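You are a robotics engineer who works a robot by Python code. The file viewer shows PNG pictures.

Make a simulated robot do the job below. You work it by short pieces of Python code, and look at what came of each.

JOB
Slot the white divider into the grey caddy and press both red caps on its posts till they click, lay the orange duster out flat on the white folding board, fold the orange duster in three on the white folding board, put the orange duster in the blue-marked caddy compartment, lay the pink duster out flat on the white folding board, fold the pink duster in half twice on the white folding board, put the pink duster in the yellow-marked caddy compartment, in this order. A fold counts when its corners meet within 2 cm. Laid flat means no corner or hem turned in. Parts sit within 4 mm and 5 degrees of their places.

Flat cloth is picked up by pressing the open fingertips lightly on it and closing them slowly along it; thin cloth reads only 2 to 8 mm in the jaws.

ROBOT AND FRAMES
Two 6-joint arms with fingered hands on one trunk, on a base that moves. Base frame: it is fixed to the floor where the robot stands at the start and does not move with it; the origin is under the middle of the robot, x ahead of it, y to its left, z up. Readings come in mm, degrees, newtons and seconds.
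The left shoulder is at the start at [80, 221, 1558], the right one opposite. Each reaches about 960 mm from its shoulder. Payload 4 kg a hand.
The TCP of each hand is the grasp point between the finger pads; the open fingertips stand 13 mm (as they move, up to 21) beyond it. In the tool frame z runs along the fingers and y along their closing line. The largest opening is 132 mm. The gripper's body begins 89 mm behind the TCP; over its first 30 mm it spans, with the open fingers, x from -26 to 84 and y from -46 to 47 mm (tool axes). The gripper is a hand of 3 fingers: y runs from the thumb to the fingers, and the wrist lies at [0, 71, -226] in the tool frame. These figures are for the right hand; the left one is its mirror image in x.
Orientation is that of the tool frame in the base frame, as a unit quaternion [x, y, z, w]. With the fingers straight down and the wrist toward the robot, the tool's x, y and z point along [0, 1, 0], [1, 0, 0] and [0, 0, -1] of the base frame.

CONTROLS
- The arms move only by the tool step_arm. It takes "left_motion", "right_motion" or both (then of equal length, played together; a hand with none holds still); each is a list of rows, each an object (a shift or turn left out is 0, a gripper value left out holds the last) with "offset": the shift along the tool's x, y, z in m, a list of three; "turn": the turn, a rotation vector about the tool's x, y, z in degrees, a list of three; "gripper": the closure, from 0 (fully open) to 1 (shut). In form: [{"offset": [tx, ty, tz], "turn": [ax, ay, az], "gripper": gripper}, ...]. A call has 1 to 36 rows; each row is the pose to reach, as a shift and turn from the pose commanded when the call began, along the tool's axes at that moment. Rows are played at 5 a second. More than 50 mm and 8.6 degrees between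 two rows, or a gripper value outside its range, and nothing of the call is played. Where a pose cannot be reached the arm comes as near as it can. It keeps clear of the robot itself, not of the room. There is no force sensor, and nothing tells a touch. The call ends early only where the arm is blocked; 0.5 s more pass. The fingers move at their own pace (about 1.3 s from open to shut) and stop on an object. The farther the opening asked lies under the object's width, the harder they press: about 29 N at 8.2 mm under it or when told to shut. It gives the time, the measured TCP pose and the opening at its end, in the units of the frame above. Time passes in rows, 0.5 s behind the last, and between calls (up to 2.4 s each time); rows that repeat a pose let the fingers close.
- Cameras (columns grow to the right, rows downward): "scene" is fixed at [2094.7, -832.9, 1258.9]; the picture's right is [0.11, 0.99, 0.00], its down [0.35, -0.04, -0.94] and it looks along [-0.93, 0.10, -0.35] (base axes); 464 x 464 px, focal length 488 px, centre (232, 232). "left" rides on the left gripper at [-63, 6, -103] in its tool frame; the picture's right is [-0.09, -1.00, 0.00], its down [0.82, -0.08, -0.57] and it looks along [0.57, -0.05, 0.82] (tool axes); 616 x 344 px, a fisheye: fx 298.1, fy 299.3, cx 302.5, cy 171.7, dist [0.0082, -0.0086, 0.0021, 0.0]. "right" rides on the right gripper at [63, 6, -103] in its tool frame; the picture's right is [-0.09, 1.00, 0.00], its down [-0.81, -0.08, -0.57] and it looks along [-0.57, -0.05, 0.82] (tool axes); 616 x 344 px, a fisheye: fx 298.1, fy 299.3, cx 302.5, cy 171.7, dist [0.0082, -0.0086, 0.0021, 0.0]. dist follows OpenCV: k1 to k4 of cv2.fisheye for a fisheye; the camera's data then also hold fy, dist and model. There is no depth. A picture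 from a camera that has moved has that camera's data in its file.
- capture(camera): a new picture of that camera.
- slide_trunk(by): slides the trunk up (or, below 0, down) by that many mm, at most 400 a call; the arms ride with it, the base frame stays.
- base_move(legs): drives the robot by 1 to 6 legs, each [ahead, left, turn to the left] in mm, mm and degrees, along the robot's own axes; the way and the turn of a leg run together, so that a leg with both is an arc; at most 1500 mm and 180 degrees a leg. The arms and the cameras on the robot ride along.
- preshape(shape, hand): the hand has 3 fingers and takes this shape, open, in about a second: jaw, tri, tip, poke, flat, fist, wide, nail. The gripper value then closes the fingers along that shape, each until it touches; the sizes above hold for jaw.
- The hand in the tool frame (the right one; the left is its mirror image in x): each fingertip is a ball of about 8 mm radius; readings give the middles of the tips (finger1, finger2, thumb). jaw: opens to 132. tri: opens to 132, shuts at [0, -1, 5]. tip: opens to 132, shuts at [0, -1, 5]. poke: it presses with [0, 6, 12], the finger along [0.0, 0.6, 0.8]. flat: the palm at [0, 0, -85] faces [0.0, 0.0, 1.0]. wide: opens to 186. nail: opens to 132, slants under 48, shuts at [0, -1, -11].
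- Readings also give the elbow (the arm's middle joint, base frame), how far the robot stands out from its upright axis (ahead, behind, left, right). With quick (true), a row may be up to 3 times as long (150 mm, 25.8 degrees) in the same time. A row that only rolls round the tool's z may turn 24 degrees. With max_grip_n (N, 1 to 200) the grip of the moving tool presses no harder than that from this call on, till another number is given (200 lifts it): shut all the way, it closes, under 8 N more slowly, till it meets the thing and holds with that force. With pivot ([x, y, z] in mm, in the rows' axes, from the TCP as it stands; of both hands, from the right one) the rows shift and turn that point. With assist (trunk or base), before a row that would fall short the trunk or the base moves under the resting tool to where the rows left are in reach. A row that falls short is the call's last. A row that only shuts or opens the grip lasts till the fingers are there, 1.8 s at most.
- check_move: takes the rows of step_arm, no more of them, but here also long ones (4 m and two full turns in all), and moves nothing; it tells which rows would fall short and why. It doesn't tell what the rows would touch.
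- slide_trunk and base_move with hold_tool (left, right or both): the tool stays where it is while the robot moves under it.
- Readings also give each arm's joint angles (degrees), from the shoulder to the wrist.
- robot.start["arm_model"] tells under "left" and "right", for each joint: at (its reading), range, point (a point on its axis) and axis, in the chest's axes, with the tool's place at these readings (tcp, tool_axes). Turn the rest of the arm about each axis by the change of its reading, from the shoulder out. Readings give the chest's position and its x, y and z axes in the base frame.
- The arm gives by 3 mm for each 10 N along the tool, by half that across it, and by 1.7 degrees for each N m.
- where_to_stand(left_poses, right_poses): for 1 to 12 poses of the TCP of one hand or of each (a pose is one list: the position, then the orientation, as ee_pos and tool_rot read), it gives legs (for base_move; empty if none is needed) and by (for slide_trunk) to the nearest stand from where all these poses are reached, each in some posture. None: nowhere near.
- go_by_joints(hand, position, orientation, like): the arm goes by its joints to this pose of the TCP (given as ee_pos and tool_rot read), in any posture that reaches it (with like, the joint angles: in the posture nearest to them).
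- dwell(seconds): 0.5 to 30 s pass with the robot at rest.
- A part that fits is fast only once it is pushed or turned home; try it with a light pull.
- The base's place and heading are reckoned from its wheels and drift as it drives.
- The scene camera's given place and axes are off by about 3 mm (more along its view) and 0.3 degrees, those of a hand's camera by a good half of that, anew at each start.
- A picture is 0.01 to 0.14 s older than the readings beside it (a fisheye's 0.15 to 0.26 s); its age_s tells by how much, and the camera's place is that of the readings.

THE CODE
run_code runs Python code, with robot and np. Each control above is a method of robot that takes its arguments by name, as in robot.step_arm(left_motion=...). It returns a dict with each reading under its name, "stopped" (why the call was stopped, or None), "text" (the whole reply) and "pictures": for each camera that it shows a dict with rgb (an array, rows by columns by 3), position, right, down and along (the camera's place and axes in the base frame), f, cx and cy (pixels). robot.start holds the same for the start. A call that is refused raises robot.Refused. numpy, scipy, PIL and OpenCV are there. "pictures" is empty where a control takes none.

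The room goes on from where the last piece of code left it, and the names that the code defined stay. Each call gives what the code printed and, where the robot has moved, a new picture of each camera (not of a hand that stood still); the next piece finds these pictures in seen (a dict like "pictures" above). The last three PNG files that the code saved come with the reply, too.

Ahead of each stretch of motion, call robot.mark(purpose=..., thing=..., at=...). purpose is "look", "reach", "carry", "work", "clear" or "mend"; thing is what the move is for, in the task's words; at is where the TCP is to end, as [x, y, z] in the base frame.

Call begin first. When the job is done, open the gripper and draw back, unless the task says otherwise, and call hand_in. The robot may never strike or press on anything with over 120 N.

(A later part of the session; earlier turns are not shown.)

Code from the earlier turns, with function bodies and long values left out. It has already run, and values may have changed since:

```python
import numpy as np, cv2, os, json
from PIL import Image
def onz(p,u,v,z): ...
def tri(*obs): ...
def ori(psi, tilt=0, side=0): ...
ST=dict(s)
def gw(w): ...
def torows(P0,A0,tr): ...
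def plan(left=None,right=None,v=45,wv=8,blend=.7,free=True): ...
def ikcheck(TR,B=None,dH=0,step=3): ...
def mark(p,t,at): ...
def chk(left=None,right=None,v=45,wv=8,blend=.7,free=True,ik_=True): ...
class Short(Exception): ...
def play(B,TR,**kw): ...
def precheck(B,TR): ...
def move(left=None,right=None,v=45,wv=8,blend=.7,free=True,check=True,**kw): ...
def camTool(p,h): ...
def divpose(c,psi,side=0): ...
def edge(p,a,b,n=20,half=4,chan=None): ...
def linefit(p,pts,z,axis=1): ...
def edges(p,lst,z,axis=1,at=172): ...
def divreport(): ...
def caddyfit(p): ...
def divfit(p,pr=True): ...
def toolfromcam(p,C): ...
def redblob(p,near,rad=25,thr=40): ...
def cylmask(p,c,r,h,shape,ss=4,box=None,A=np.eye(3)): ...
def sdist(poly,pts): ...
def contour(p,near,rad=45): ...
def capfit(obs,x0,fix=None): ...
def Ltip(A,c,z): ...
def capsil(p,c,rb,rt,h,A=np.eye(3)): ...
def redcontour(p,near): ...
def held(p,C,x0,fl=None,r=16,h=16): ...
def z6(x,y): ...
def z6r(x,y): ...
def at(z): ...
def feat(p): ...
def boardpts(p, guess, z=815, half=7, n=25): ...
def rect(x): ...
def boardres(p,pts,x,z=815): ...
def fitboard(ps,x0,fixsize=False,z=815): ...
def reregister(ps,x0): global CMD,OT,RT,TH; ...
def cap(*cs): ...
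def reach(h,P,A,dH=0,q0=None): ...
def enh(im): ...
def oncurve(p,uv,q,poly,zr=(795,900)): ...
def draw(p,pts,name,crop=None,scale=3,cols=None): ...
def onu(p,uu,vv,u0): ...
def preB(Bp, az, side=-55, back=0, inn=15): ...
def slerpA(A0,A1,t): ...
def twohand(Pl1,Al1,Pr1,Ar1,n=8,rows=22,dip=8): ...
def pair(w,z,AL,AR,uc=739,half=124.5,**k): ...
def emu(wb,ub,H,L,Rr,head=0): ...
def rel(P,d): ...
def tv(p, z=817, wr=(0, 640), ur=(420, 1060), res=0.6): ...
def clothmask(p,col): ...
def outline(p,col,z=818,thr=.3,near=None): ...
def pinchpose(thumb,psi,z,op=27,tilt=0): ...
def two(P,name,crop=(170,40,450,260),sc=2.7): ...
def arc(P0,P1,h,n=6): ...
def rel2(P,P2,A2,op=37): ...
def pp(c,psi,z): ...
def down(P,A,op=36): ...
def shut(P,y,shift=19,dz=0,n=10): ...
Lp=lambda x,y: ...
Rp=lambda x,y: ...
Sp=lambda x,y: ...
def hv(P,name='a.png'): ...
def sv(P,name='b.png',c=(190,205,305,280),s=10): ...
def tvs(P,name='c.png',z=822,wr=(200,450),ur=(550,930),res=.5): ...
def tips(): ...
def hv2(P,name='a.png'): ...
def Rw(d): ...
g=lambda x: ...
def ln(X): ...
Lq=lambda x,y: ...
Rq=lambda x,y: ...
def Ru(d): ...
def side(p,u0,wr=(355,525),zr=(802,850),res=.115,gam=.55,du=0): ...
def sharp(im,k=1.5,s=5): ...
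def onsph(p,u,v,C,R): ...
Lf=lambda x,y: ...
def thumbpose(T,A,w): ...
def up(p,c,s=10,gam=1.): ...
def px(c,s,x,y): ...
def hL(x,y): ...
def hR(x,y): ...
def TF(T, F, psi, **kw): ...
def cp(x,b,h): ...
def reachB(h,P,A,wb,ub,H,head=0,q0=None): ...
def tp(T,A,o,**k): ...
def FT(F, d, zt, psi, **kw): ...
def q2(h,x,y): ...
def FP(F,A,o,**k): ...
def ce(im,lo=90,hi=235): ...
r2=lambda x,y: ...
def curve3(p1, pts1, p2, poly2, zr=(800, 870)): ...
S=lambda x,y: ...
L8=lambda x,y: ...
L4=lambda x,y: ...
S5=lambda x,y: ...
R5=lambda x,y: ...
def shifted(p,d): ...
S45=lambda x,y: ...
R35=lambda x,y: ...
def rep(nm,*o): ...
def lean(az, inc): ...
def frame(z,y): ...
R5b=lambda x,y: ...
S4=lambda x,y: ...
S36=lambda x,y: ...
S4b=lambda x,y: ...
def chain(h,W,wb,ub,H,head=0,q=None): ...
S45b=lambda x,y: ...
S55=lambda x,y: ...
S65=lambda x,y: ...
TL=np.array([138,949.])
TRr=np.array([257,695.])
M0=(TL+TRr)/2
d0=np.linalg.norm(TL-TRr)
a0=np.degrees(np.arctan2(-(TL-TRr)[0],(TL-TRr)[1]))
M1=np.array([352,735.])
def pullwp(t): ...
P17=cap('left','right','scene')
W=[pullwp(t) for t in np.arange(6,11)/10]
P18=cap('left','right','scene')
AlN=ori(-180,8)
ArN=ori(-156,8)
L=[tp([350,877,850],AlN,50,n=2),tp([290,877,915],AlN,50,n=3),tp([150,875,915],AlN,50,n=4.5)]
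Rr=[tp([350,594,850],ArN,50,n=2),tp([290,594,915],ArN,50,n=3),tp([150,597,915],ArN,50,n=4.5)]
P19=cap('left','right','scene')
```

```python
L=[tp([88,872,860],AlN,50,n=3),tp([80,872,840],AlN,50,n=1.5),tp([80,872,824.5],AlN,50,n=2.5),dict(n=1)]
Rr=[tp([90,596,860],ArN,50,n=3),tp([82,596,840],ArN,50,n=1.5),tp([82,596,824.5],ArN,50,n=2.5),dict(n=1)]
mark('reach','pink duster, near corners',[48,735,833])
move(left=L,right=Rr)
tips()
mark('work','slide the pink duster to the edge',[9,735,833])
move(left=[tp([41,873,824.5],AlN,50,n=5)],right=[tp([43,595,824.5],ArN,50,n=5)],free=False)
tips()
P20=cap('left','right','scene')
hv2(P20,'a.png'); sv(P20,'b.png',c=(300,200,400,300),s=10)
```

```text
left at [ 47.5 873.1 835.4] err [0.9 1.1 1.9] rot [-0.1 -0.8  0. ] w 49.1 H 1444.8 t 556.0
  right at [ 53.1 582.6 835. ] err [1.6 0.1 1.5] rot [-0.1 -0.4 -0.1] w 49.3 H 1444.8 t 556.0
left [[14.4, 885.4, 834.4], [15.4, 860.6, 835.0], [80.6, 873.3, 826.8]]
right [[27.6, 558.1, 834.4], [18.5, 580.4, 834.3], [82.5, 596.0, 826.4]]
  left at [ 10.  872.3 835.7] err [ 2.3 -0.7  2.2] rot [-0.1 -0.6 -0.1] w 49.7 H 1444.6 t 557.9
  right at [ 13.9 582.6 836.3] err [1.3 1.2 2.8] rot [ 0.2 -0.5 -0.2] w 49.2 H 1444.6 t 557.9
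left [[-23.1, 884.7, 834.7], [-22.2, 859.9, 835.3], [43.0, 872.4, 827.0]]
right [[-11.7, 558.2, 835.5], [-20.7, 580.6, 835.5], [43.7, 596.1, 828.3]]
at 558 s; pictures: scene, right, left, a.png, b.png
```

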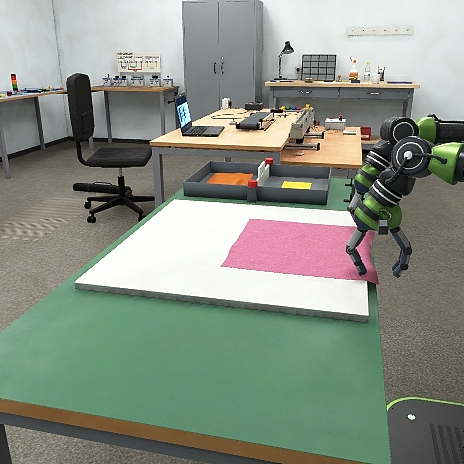

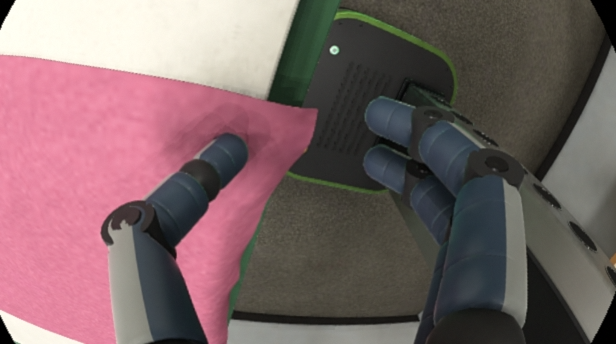

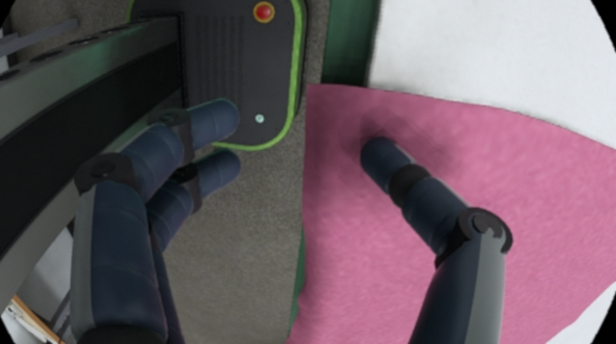

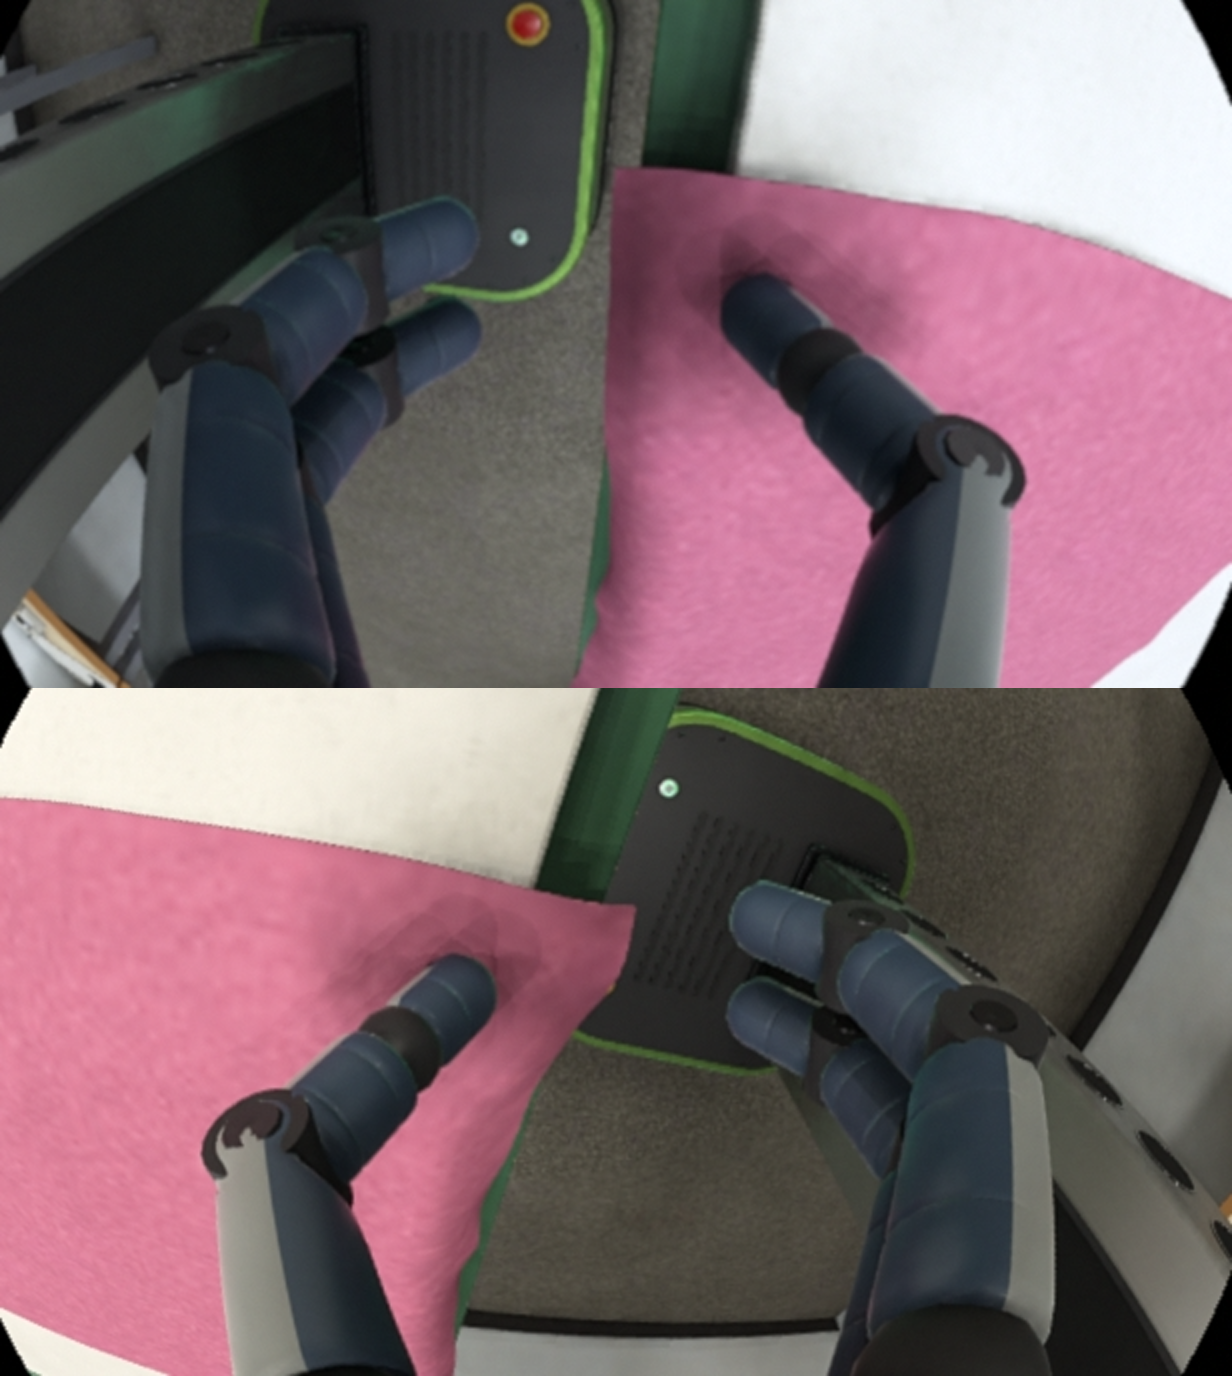

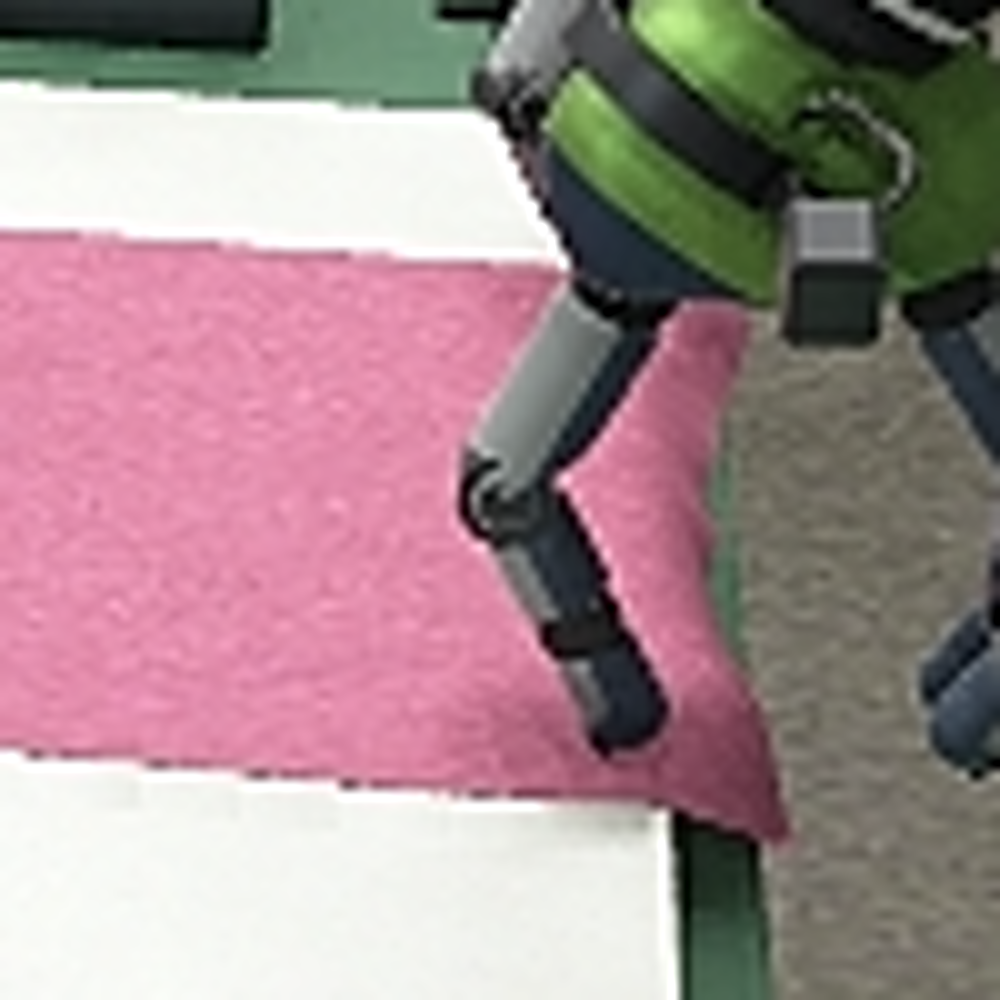

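```python
S10=lambda x,y: px((300,200),10,x,y)
print('A',tri((P20['left'],*q2('left',614,168)),(P20['scene'],*S10(790,843))))
for z in (800,806,812): print(z,'A',onz(P20['left'],*q2('left',614,168),z).round(1),onz(P20['left'],*q2('left',607,330),z).round(1),'D',onz(P20['right'],*q2('right',636,906),z).round(1),onz(P20['right'],*q2('right',621,970),z).round(1),onz(P20['right'],*q2('right',575,1030),z).round(1))
print('table L',[onz(P20['left'],*q2('left',*p),800).round(1) for p in [(655,30),(641,160),(590,590)]])
print('table R',[onz(P20['right'],*q2('right',*p),800).round(1) for p in [(672,700),(605,897),(485,1210)]])
print('board L',[onz(P20['left'],*q2('left',*p),815).round(1) for p in [(760,30),(737,168)]])
print('board R',[onz(P20['right'],*q2('right',*p),815).round(1) for p in [(595,700),(536,880)]])
for h,u,psi in (('left',875,-180),('right',591,-160),('right',591,-165)):
    W=[FT([-18,u,781],112,837,psi),FT([0,u,781],112,837,psi),FT([3,u,815],88,838,psi),FT([9,u,824],32,831,psi),FT([15,u,828],22.5,830,psi)]
    q=ST[h+'_joint angles']; out=[]
    for w in W: q,e=reach(h,w['p'],w['A'],q0=q); out.append((q[4:],e))
    print(h,psi,out)
```

```text
A (array([  4.8, 893. , 806.9]), [1.0, 1.0])
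800 A [  5.2 890.7 800. ] [  7.8 844.6 800. ] D [  2.8 574.4 800. ] [  0.5 592.6 800. ] [  6.8 613.7 800. ]
806 A [  5.7 892.7 806. ] [  8.2 848.6 806. ] D [  4.7 572.4 806. ] [  2.5 589.8 806. ] [  8.5 610.  806. ]
812 A [  6.2 894.6 812. ] [  8.6 852.6 812. ] D [  6.5 570.4 812. ] [  4.4 587.  812. ] [ 10.2 606.3 812. ]
table L [array([ 11. , 924.6, 800. ]), array([ 11.4, 893.6, 800. ]), array([ 12.7, 713.1, 800. ])]
table R [array([ 12.1, 523.7, 800. ]), array([ 11.2, 574.2, 800. ]), array([ 16.3, 695.4, 800. ])]
board L [array([ 32. , 929.1, 815. ]), array([ 32.2, 899.6, 815. ])]
board R [array([ 30.3, 529.3, 815. ]), array([ 30.6, 569.4, 815. ])]
left -180 [([-72.0, -40.0, -92.0], 0.0), ([-70.0, -36.0, -96.0], 0.0), ([-40.0, -41.0, -129.0], 0.0), ([-37.0, -45.0, -129.0], 0.0), ([-24.0, -52.0, -143.0], 0.0)]
right -160 [([25.0, -6.0, 154.0], 0.0), ([34.0, -8.0, 144.0], 0.0), ([8.0, -29.0, 171.0], 0.0), ([8.0, -32.0, 169.0], 0.0), ([6.0, -45.0, 172.0], 0.4)]
right -165 [([9.0, -5.0, 172.0], 7.8), ([9.0, -7.0, 172.0], 5.6), ([8.0, -28.0, 172.0], 9.2), ([8.0, -32.0, 172.0], 8.9), ([7.0, -44.0, 172.0], 11.3)]
at 558 s; pictures: none, as the robot has not moved
```

```python
uL,uR,pL,pR=873,592,-180,-156
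L=[tp([35.5,873,824.5],AlN,50,n=2),tp([36,873,838],AlN,52,n=2),FT([-28,uL,820],100,842,pL,n=2.5),FT([-18,uL,783],112,837,pL,n=3.5),FT([1.5,uL,783],112,837,pL,n=2.5)]
Rr=[tp([37.5,595,824.5],ArN,50,n=2),tp([38,595,838],ArN,52,n=2),FT([-30,uR-8,820],100,842,pR,n=2.5),FT([-21,uR-3,783],112,837,pR,n=3.5),FT([-2.5,uR,783],112,837,pR,n=2.5)]
mark('reach','pink duster, near corners',[45,735,815])
move(left=L,right=Rr,free=False)
tips()
P21=cap('left','right','scene')
hv2(P21,'a.png'); sv(P21,'b.png',c=(310,210,410,310),s=10)
```

```text
left at [ 56.9 874.3 813.6] err [ 1.7  1.3 -0.4] rot [0.  0.1 0.1] w 106.2 H 1444.6 t 562.3
  right at [ 48.  614.2 813. ] err [ 1.5  0.4 -1. ] rot [-0.1 -0.3  0.1] w 108.5 H 1444.6 t 562.3
left [[3.6, 885.9, 782.5], [4.0, 862.3, 783.1], [114.8, 875.0, 836.5]]
right [[5.2, 580.3, 780.9], [-4.7, 603.1, 781.8], [100.3, 637.9, 836.4]]
at 562 s; pictures: scene, right, left, a.png, b.png
```

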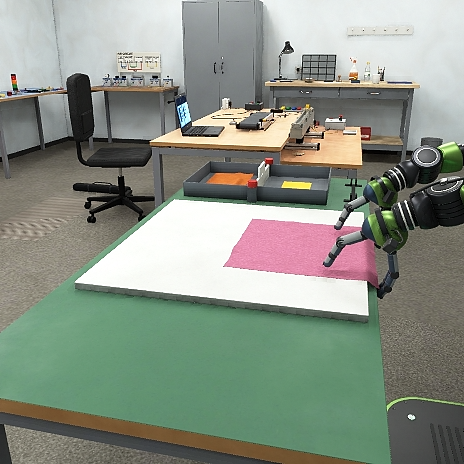

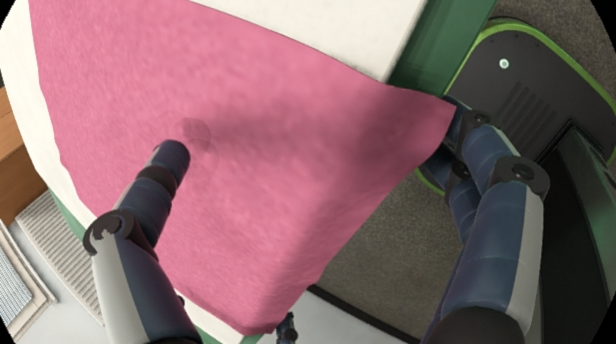

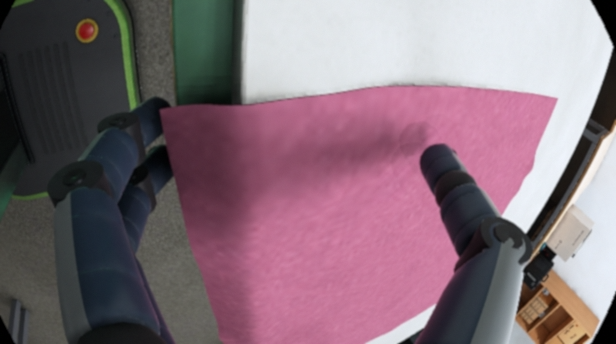

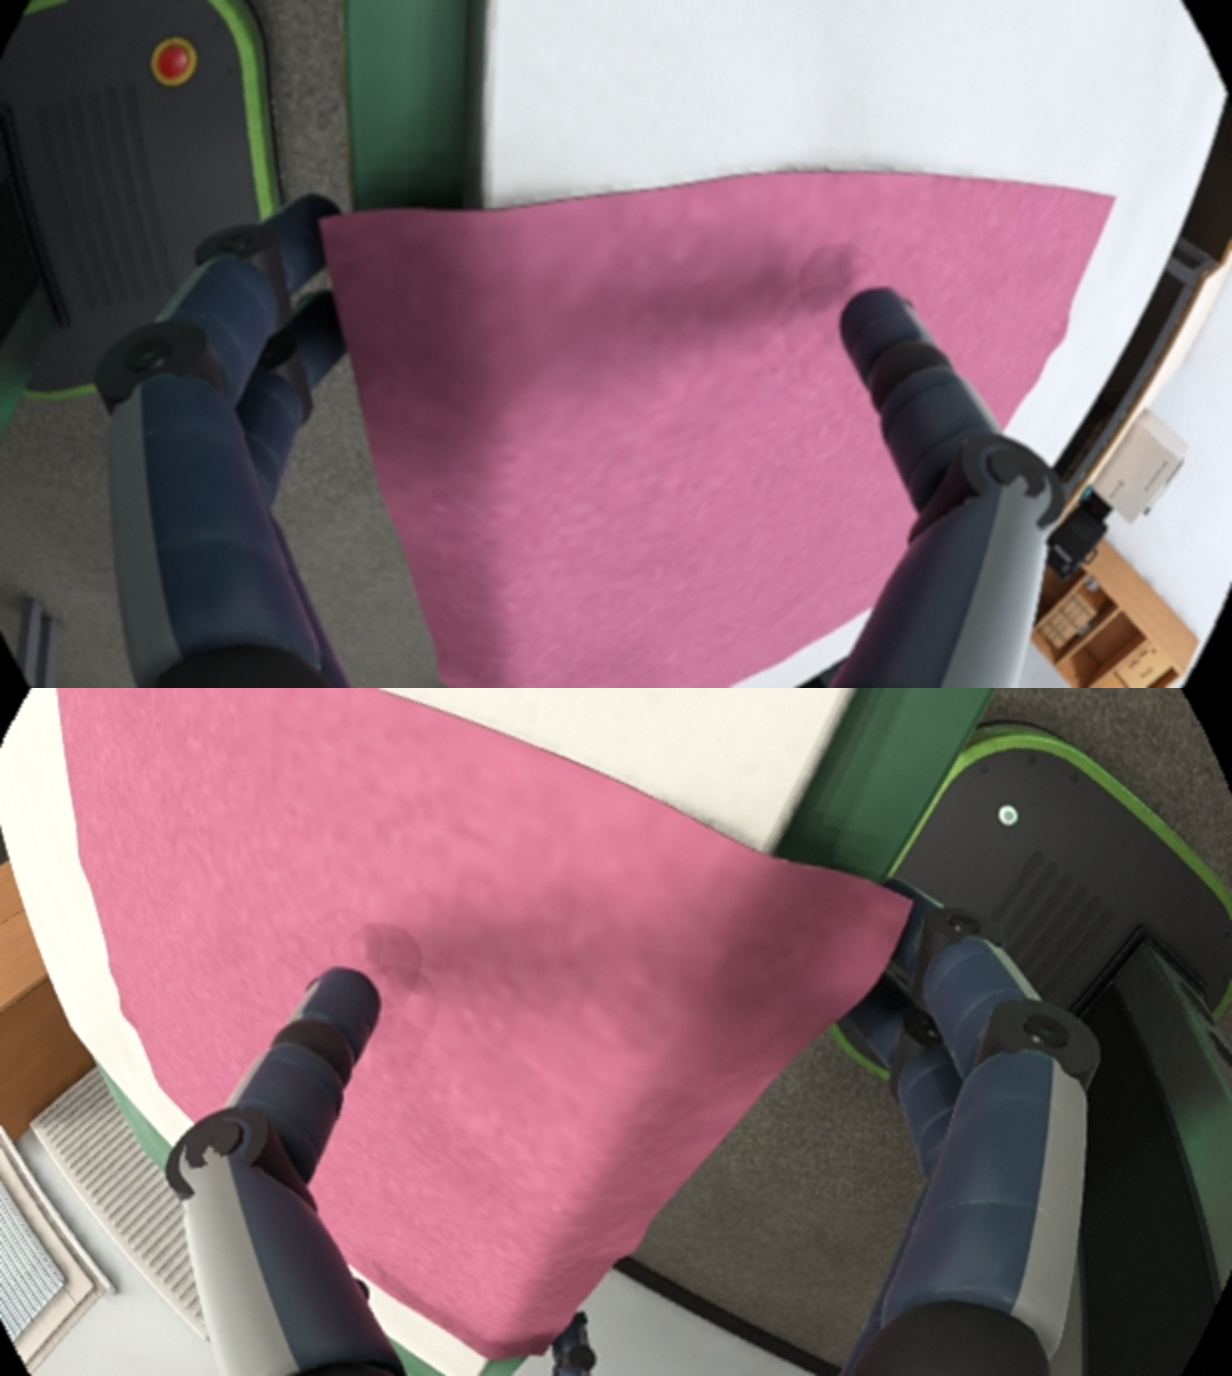

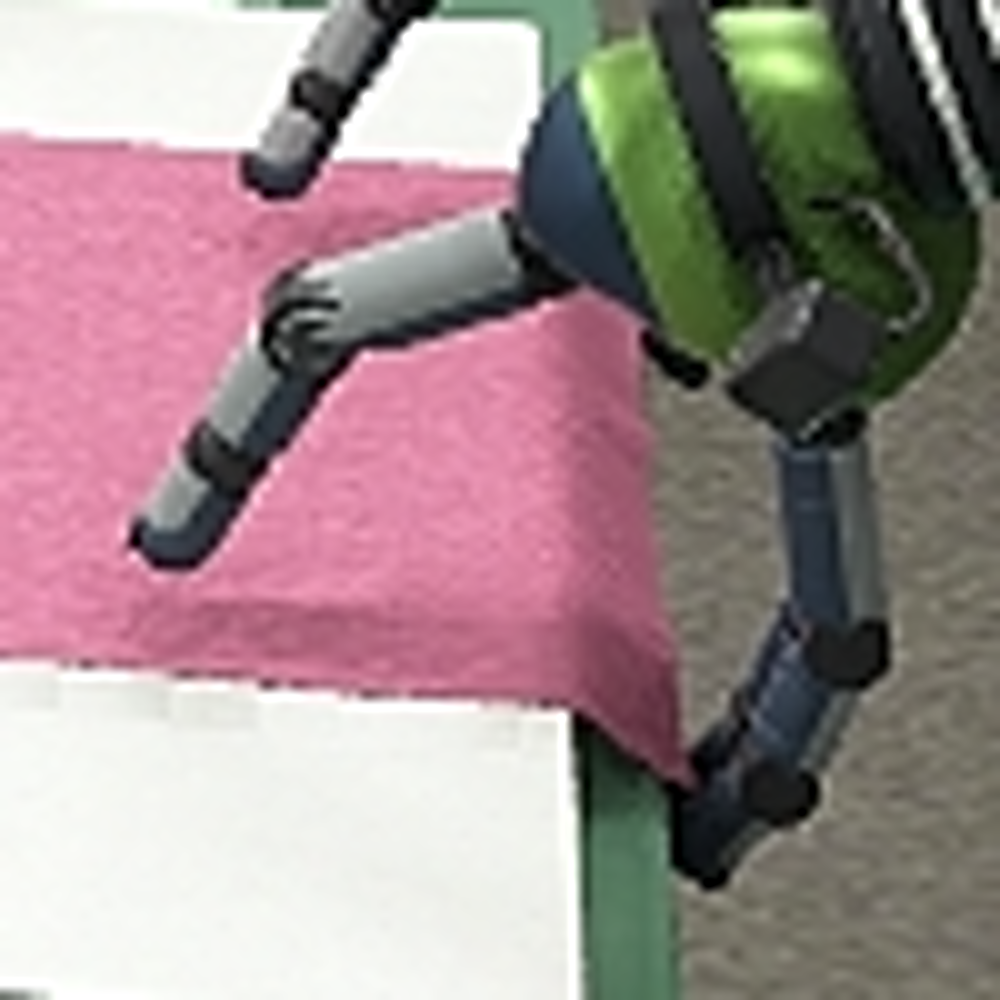

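```python
def scoop_up(u,psi,dw):
    return [FT([dw+0,u,800],104,838,psi,n=2.5),FT([dw+2.5,u,815],88,838,psi,n=2.5),FT([dw+5,u,818],58,836,psi,n=2.5)]
move(left=scoop_up(uL-1,pL,1),right=scoop_up(uR,pR,-3),free=False)
tips()
P22=cap('left','right','scene')
hv2(P22,'a.png'); sv(P22,'b.png',c=(310,210,410,310),s=10)
```

```text
left at [ 35.6 872.  830.2] err [ 2.3 -0.  -1.1] rot [-0.1  0.3 -0.2] w 39.2 H 1444.6 t 564.9
  right at [ 27.9 602.4 831.1] err [ 0.9 -0.7 -0.2] rot [-0.2 -0.2  0. ] w 45.6 H 1444.6 t 564.9
left [[9.9, 883.7, 817.4], [9.9, 861.0, 817.6], [60.6, 871.6, 834.3]]
right [[4.8, 578.5, 816.9], [-0.9, 602.4, 817.7], [56.3, 615.2, 836.2]]
at 565 s; pictures: scene, right, left, a.png, b.png
```

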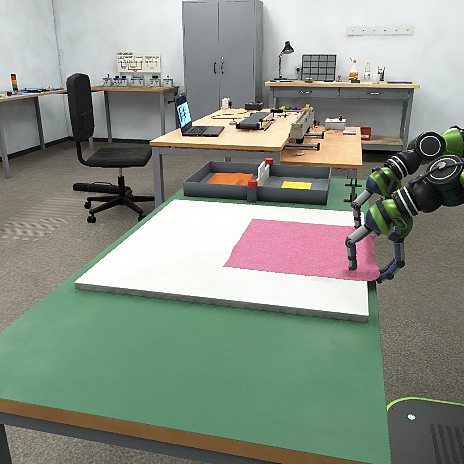

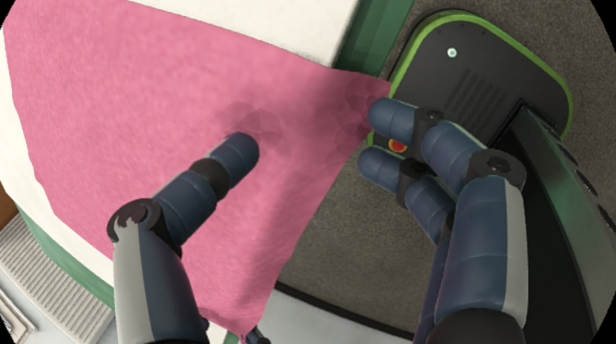

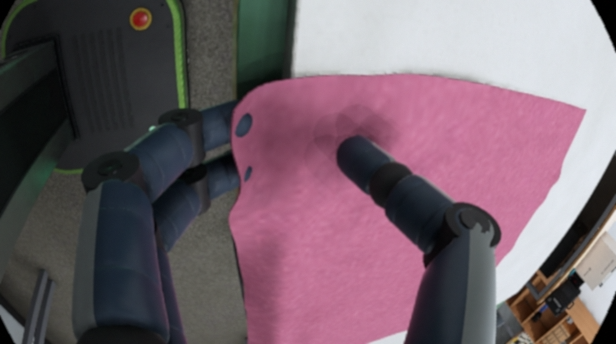

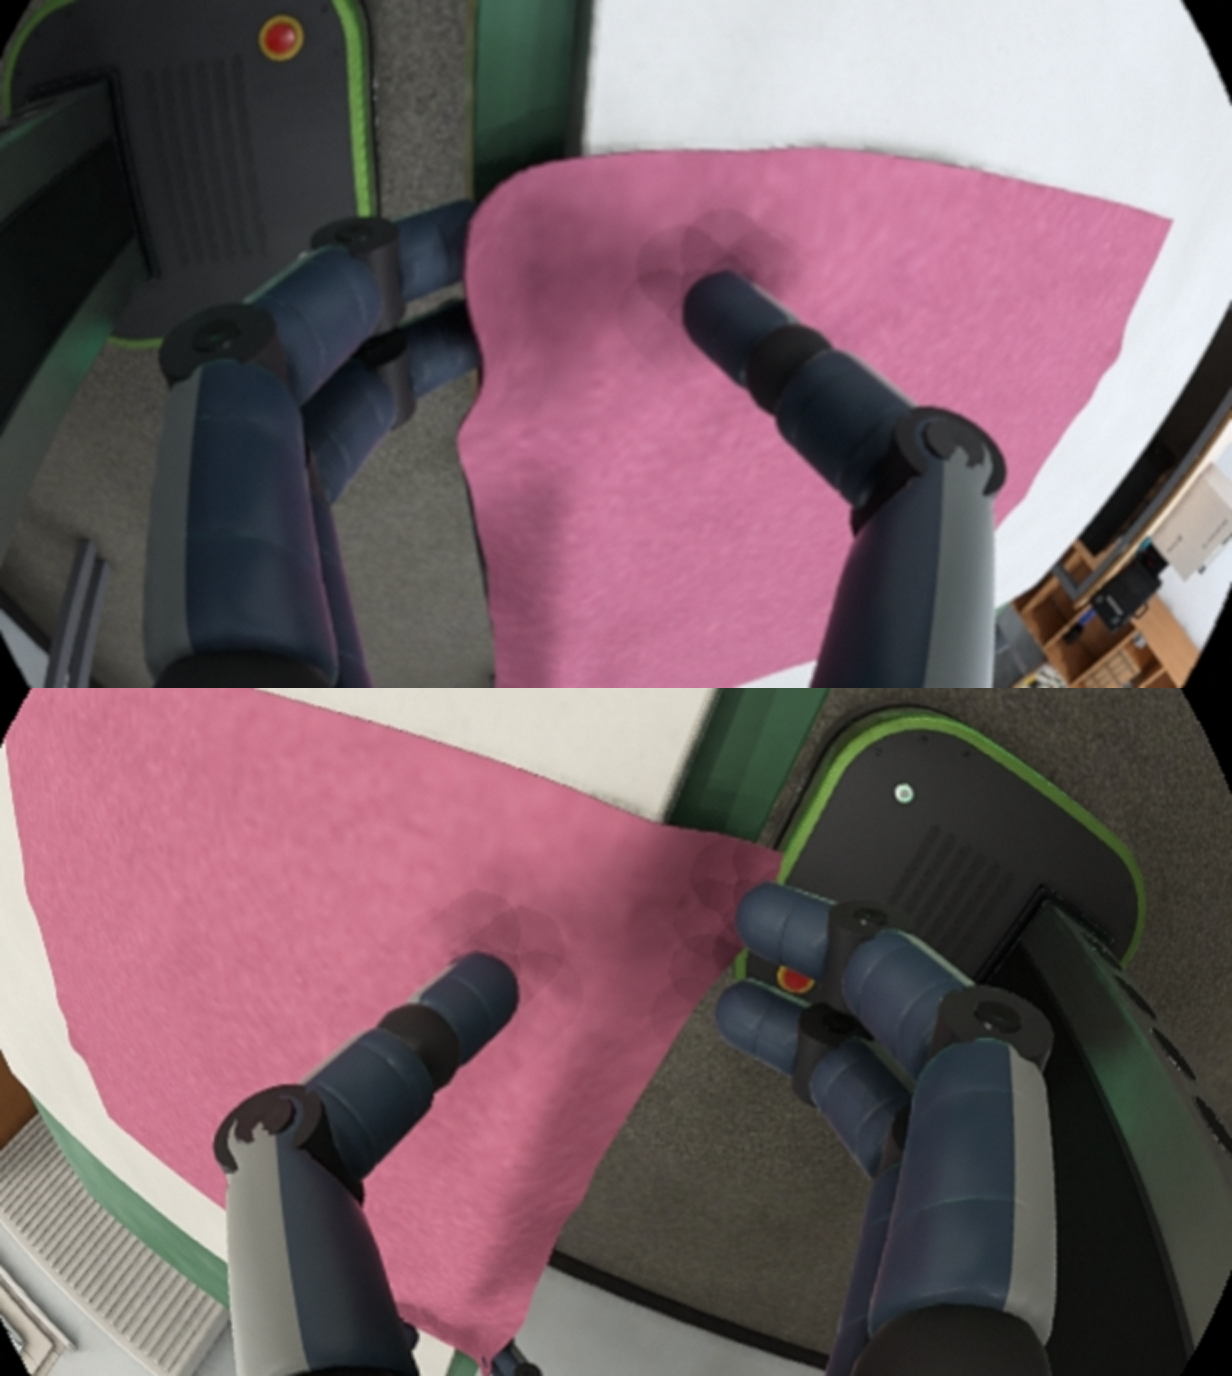

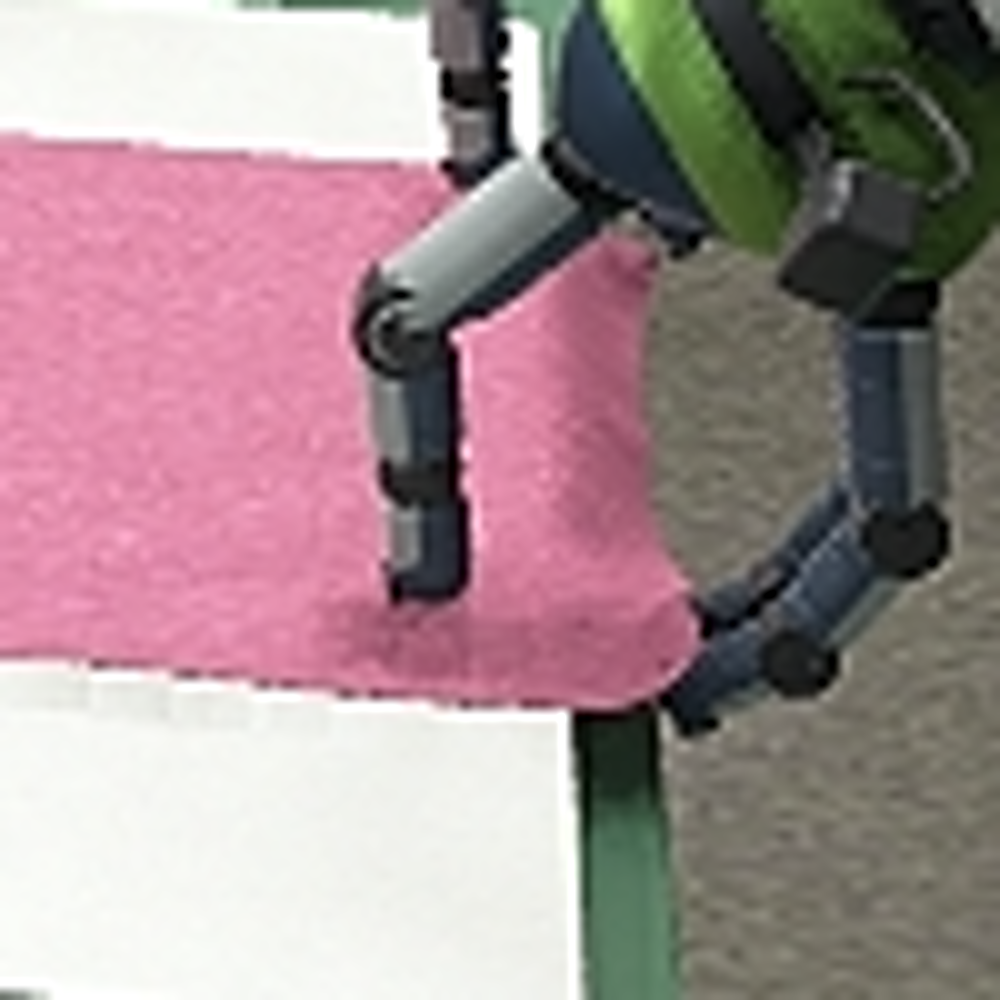

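```python
for z in (800,805): print(z,onz(P22['right'],*q2('right',782,853),z).round(1),onz(P22['right'],*q2('right',730,965),z).round(1))
def scoop_shut(u,psi,dw=0,dz=0):
    y=np.array([np.cos(np.radians(psi)),np.sin(np.radians(psi))]); c=np.array([15+dw,u])-y*13
    return [FT([9+dw,u,824+dz],32,832+dz,psi,n=2.5),FT([15+dw,u,828+dz],22.5,831+dz,psi,n=2),dict(p=[*c,835+dz],A=ori(psi,-5),g=1,n=2.5),dict(n=2)]
ArD=ori(-156,8)
Rr=[tp([54,600,838],ArD,50,n=2.5),tp([52,597,824.5],ArD,50,n=2.5),dict(n=1),tp([43,596,824.5],ArD,50,n=3)]
mark('mend','pink duster, near corners',[28,735,835])
move(left=scoop_shut(uL-1,pL),right=Rr,free=False)
tips()
P23=cap('left','right','scene')
hv2(P23,'a.png'); sv(P23,'b.png',c=(310,210,410,310),s=10)
```

```text
800 [  5.3 569.8 800. ] [  3.9 600.9 800. ]
805 [  5.9 568.3 805. ] [  4.5 598.2 805. ]
  left at [ 30.4 872.4 833.7] err [ 2.4  0.4 -1.3] rot [-0.3 -0.2 -0.2] w 0.0 H 1444.6 t 568.1
  right at [ 15.5 582.2 834.8] err [ 3.  -0.2  1.3] rot [-0.  -0.6  0.1] w 50.3 H 1444.6 t 568.1
left [[27.7, 883.5, 828.3], [26.7, 859.2, 827.6], [34.5, 871.9, 830.3]]
right [[-10.7, 557.4, 834.3], [-19.9, 579.5, 833.9], [46.7, 596.0, 826.2]]
at 568 s; pictures: scene, right, left, a.png, b.png
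```

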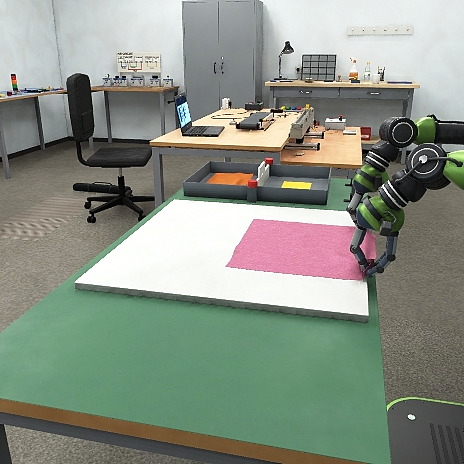

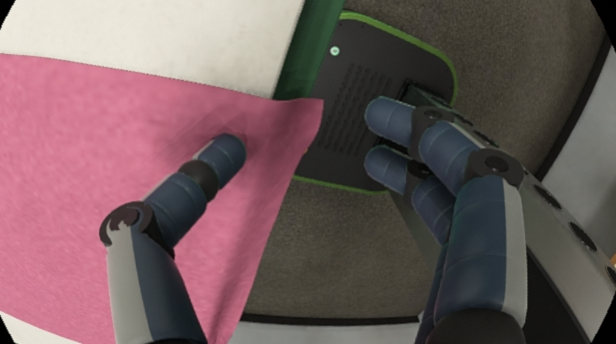

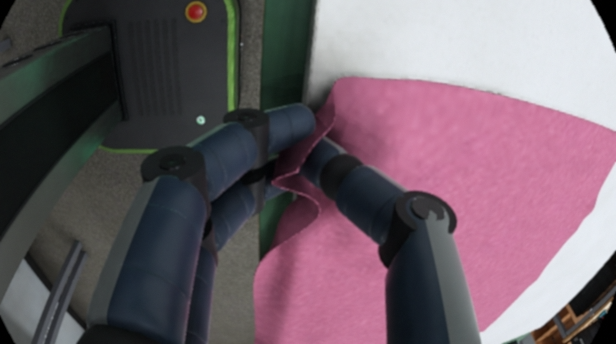

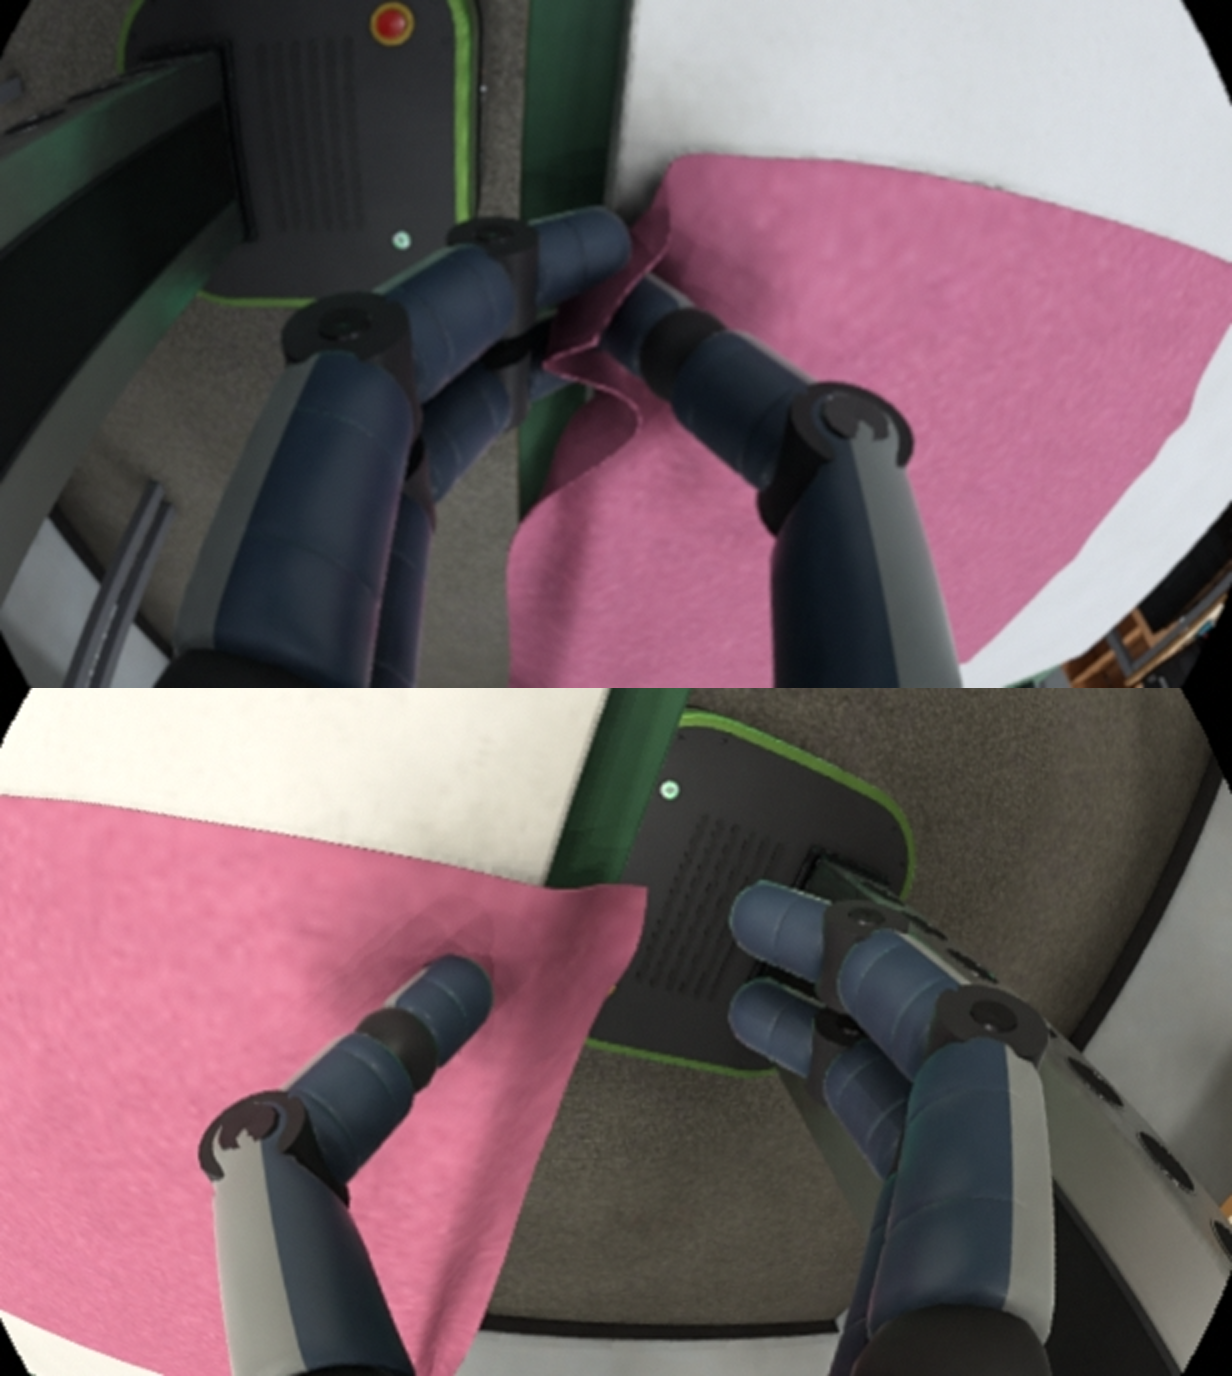

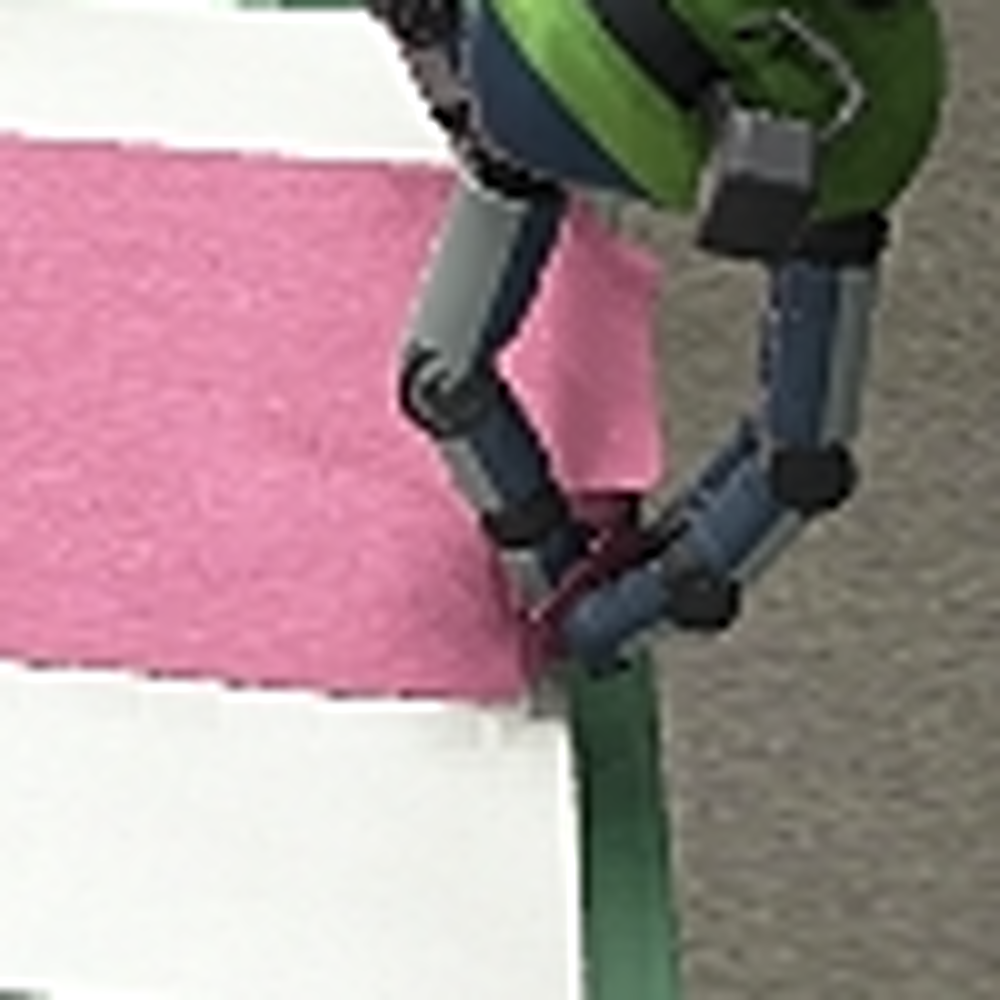

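```python
for z in (790,796,802): print(z,[onz(P23['right'],*q2('right',*p),z).round(1).tolist() for p in [(646,887),(638,945),(610,992),(586,1040),(560,1110)]])
print('table R',[onz(P23['right'],*q2('right',*p),800).round(1) for p in [(682,700),(620,882)]])
print('board R',[onz(P23['right'],*q2('right',*p),815).round(1) for p in [(607,700),(547,882)]])
S10b=lambda x,y: px((310,210),10,x,y)
print(tri((P23['right'],*q2('right',646,887)),(P23['scene'],*S10b(662,265))))
print('hem from left',tri((P23['left'],*q2('left',508,600)),(P23['scene'],*S10b(662,470))))
```

```text
790 [[1.9, 572.9, 790.0], [-1.9, 589.7, 790.0], [0.9, 605.9, 790.0], [2.6, 623.6, 790.0], [2.5, 652.2, 790.0]]
796 [[3.8, 571.2, 796.0], [0.2, 587.3, 796.0], [2.8, 602.9, 796.0], [4.4, 619.8, 796.0], [4.4, 647.2, 796.0]]
802 [[5.7, 569.5, 802.0], [2.2, 584.8, 802.0], [4.7, 599.8, 802.0], [6.3, 616.0, 802.0], [6.2, 642.3, 802.0]]
table R [array([ 12.9, 524.1, 800. ]), array([ 11.8, 570.6, 800. ])]
board R [array([ 31. , 529.9, 815. ]), array([ 31. , 570.5, 815. ])]
(array([ -0.9, 572.4, 792.5]), [3.5, 3.5])
hem from left (array([ -0.3, 648.3, 767.1]), [3.8, 3.8])
at 568 s; pictures: none, as the robot has not moved
```

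```python
uR,pR=598,-157
Rr=[tp([44,596,838],ArD,52,n=2),FT([-32,uR-10,820],100,842,pR,n=2.5),FT([-23,uR-4,778],113,836,pR,n=3.5),FT([-2.5,uR,778],113,836,pR,n=2.5),dict(n=1),
    FT([-2.5,uR,800],104,838,pR,n=3),FT([1,uR-1,815],88,838,pR,n=2.5),FT([4,uR-3,818],58,836,pR,n=2.5)]
mark('reach','pink duster, near right corner',[28,600,831])
move(right=Rr,free=False)
tips()
P24=cap('left','right','scene')
hv2(P24,'a.png')
```

```text
right at [ 30.1 604.1 831.2] err [ 1.  -1.5 -0.1] rot [-0.3 -0.2 -0.2] w 40.2 H 1444.6 t 573.1
left [[27.5, 883.5, 828.4], [26.5, 859.2, 827.7], [34.3, 871.8, 830.4]]
right [[12.0, 582.8, 818.7], [1.8, 605.1, 817.8], [54.6, 614.3, 835.3]]
at 573 s; pictures: scene, right, a.png
```

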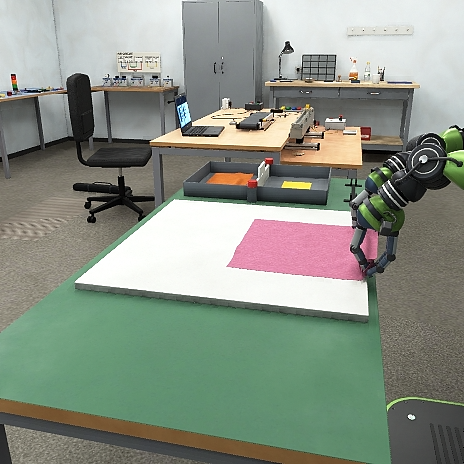

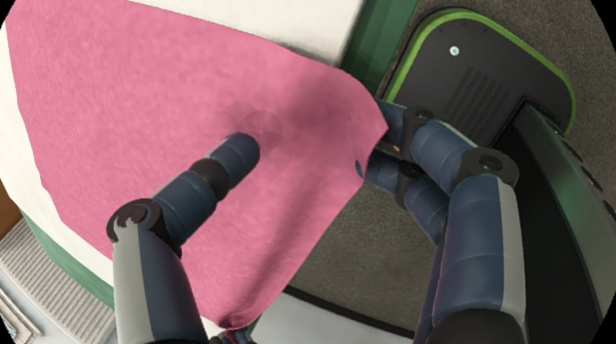

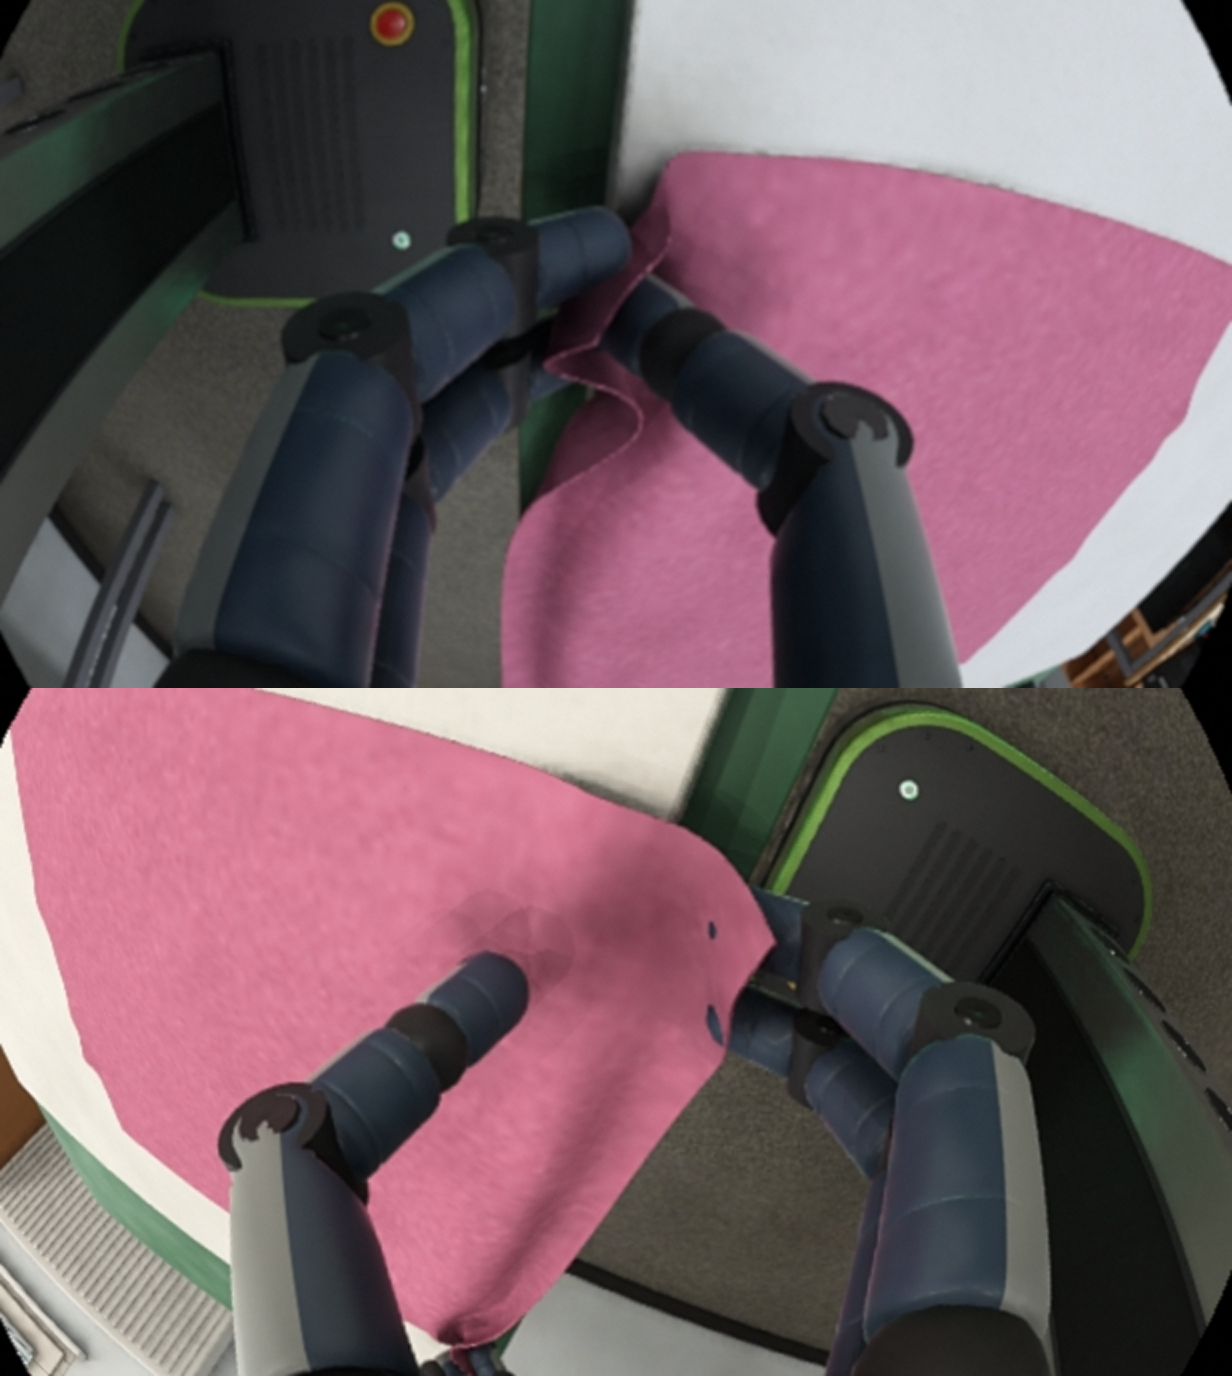

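```python
move(right=scoop_shut(592,pR,dw=-1),free=False)
tips()
P25=cap('left','right','scene')
hv2(P25,'a.png')
Image.fromarray(np.hstack([tv(P25[h],z=817,wr=(-20,420),ur=(510,960),res=.9) for h in('left','right','scene')])).save('c.png')
```

```text
right at [ 26.8 596.  834.3] err [ 0.8 -1.1 -0.7] rot [ 0.3 -0.4 -0.2] w 0.0 H 1444.6 t 576.0
left [[27.5, 883.5, 828.3], [26.5, 859.2, 827.6], [34.3, 871.8, 830.3]]
right [[28.0, 584.2, 828.3], [18.7, 605.5, 827.8], [32.2, 598.2, 830.6]]
at 576 s; pictures: scene, right, a.png, c.png
```

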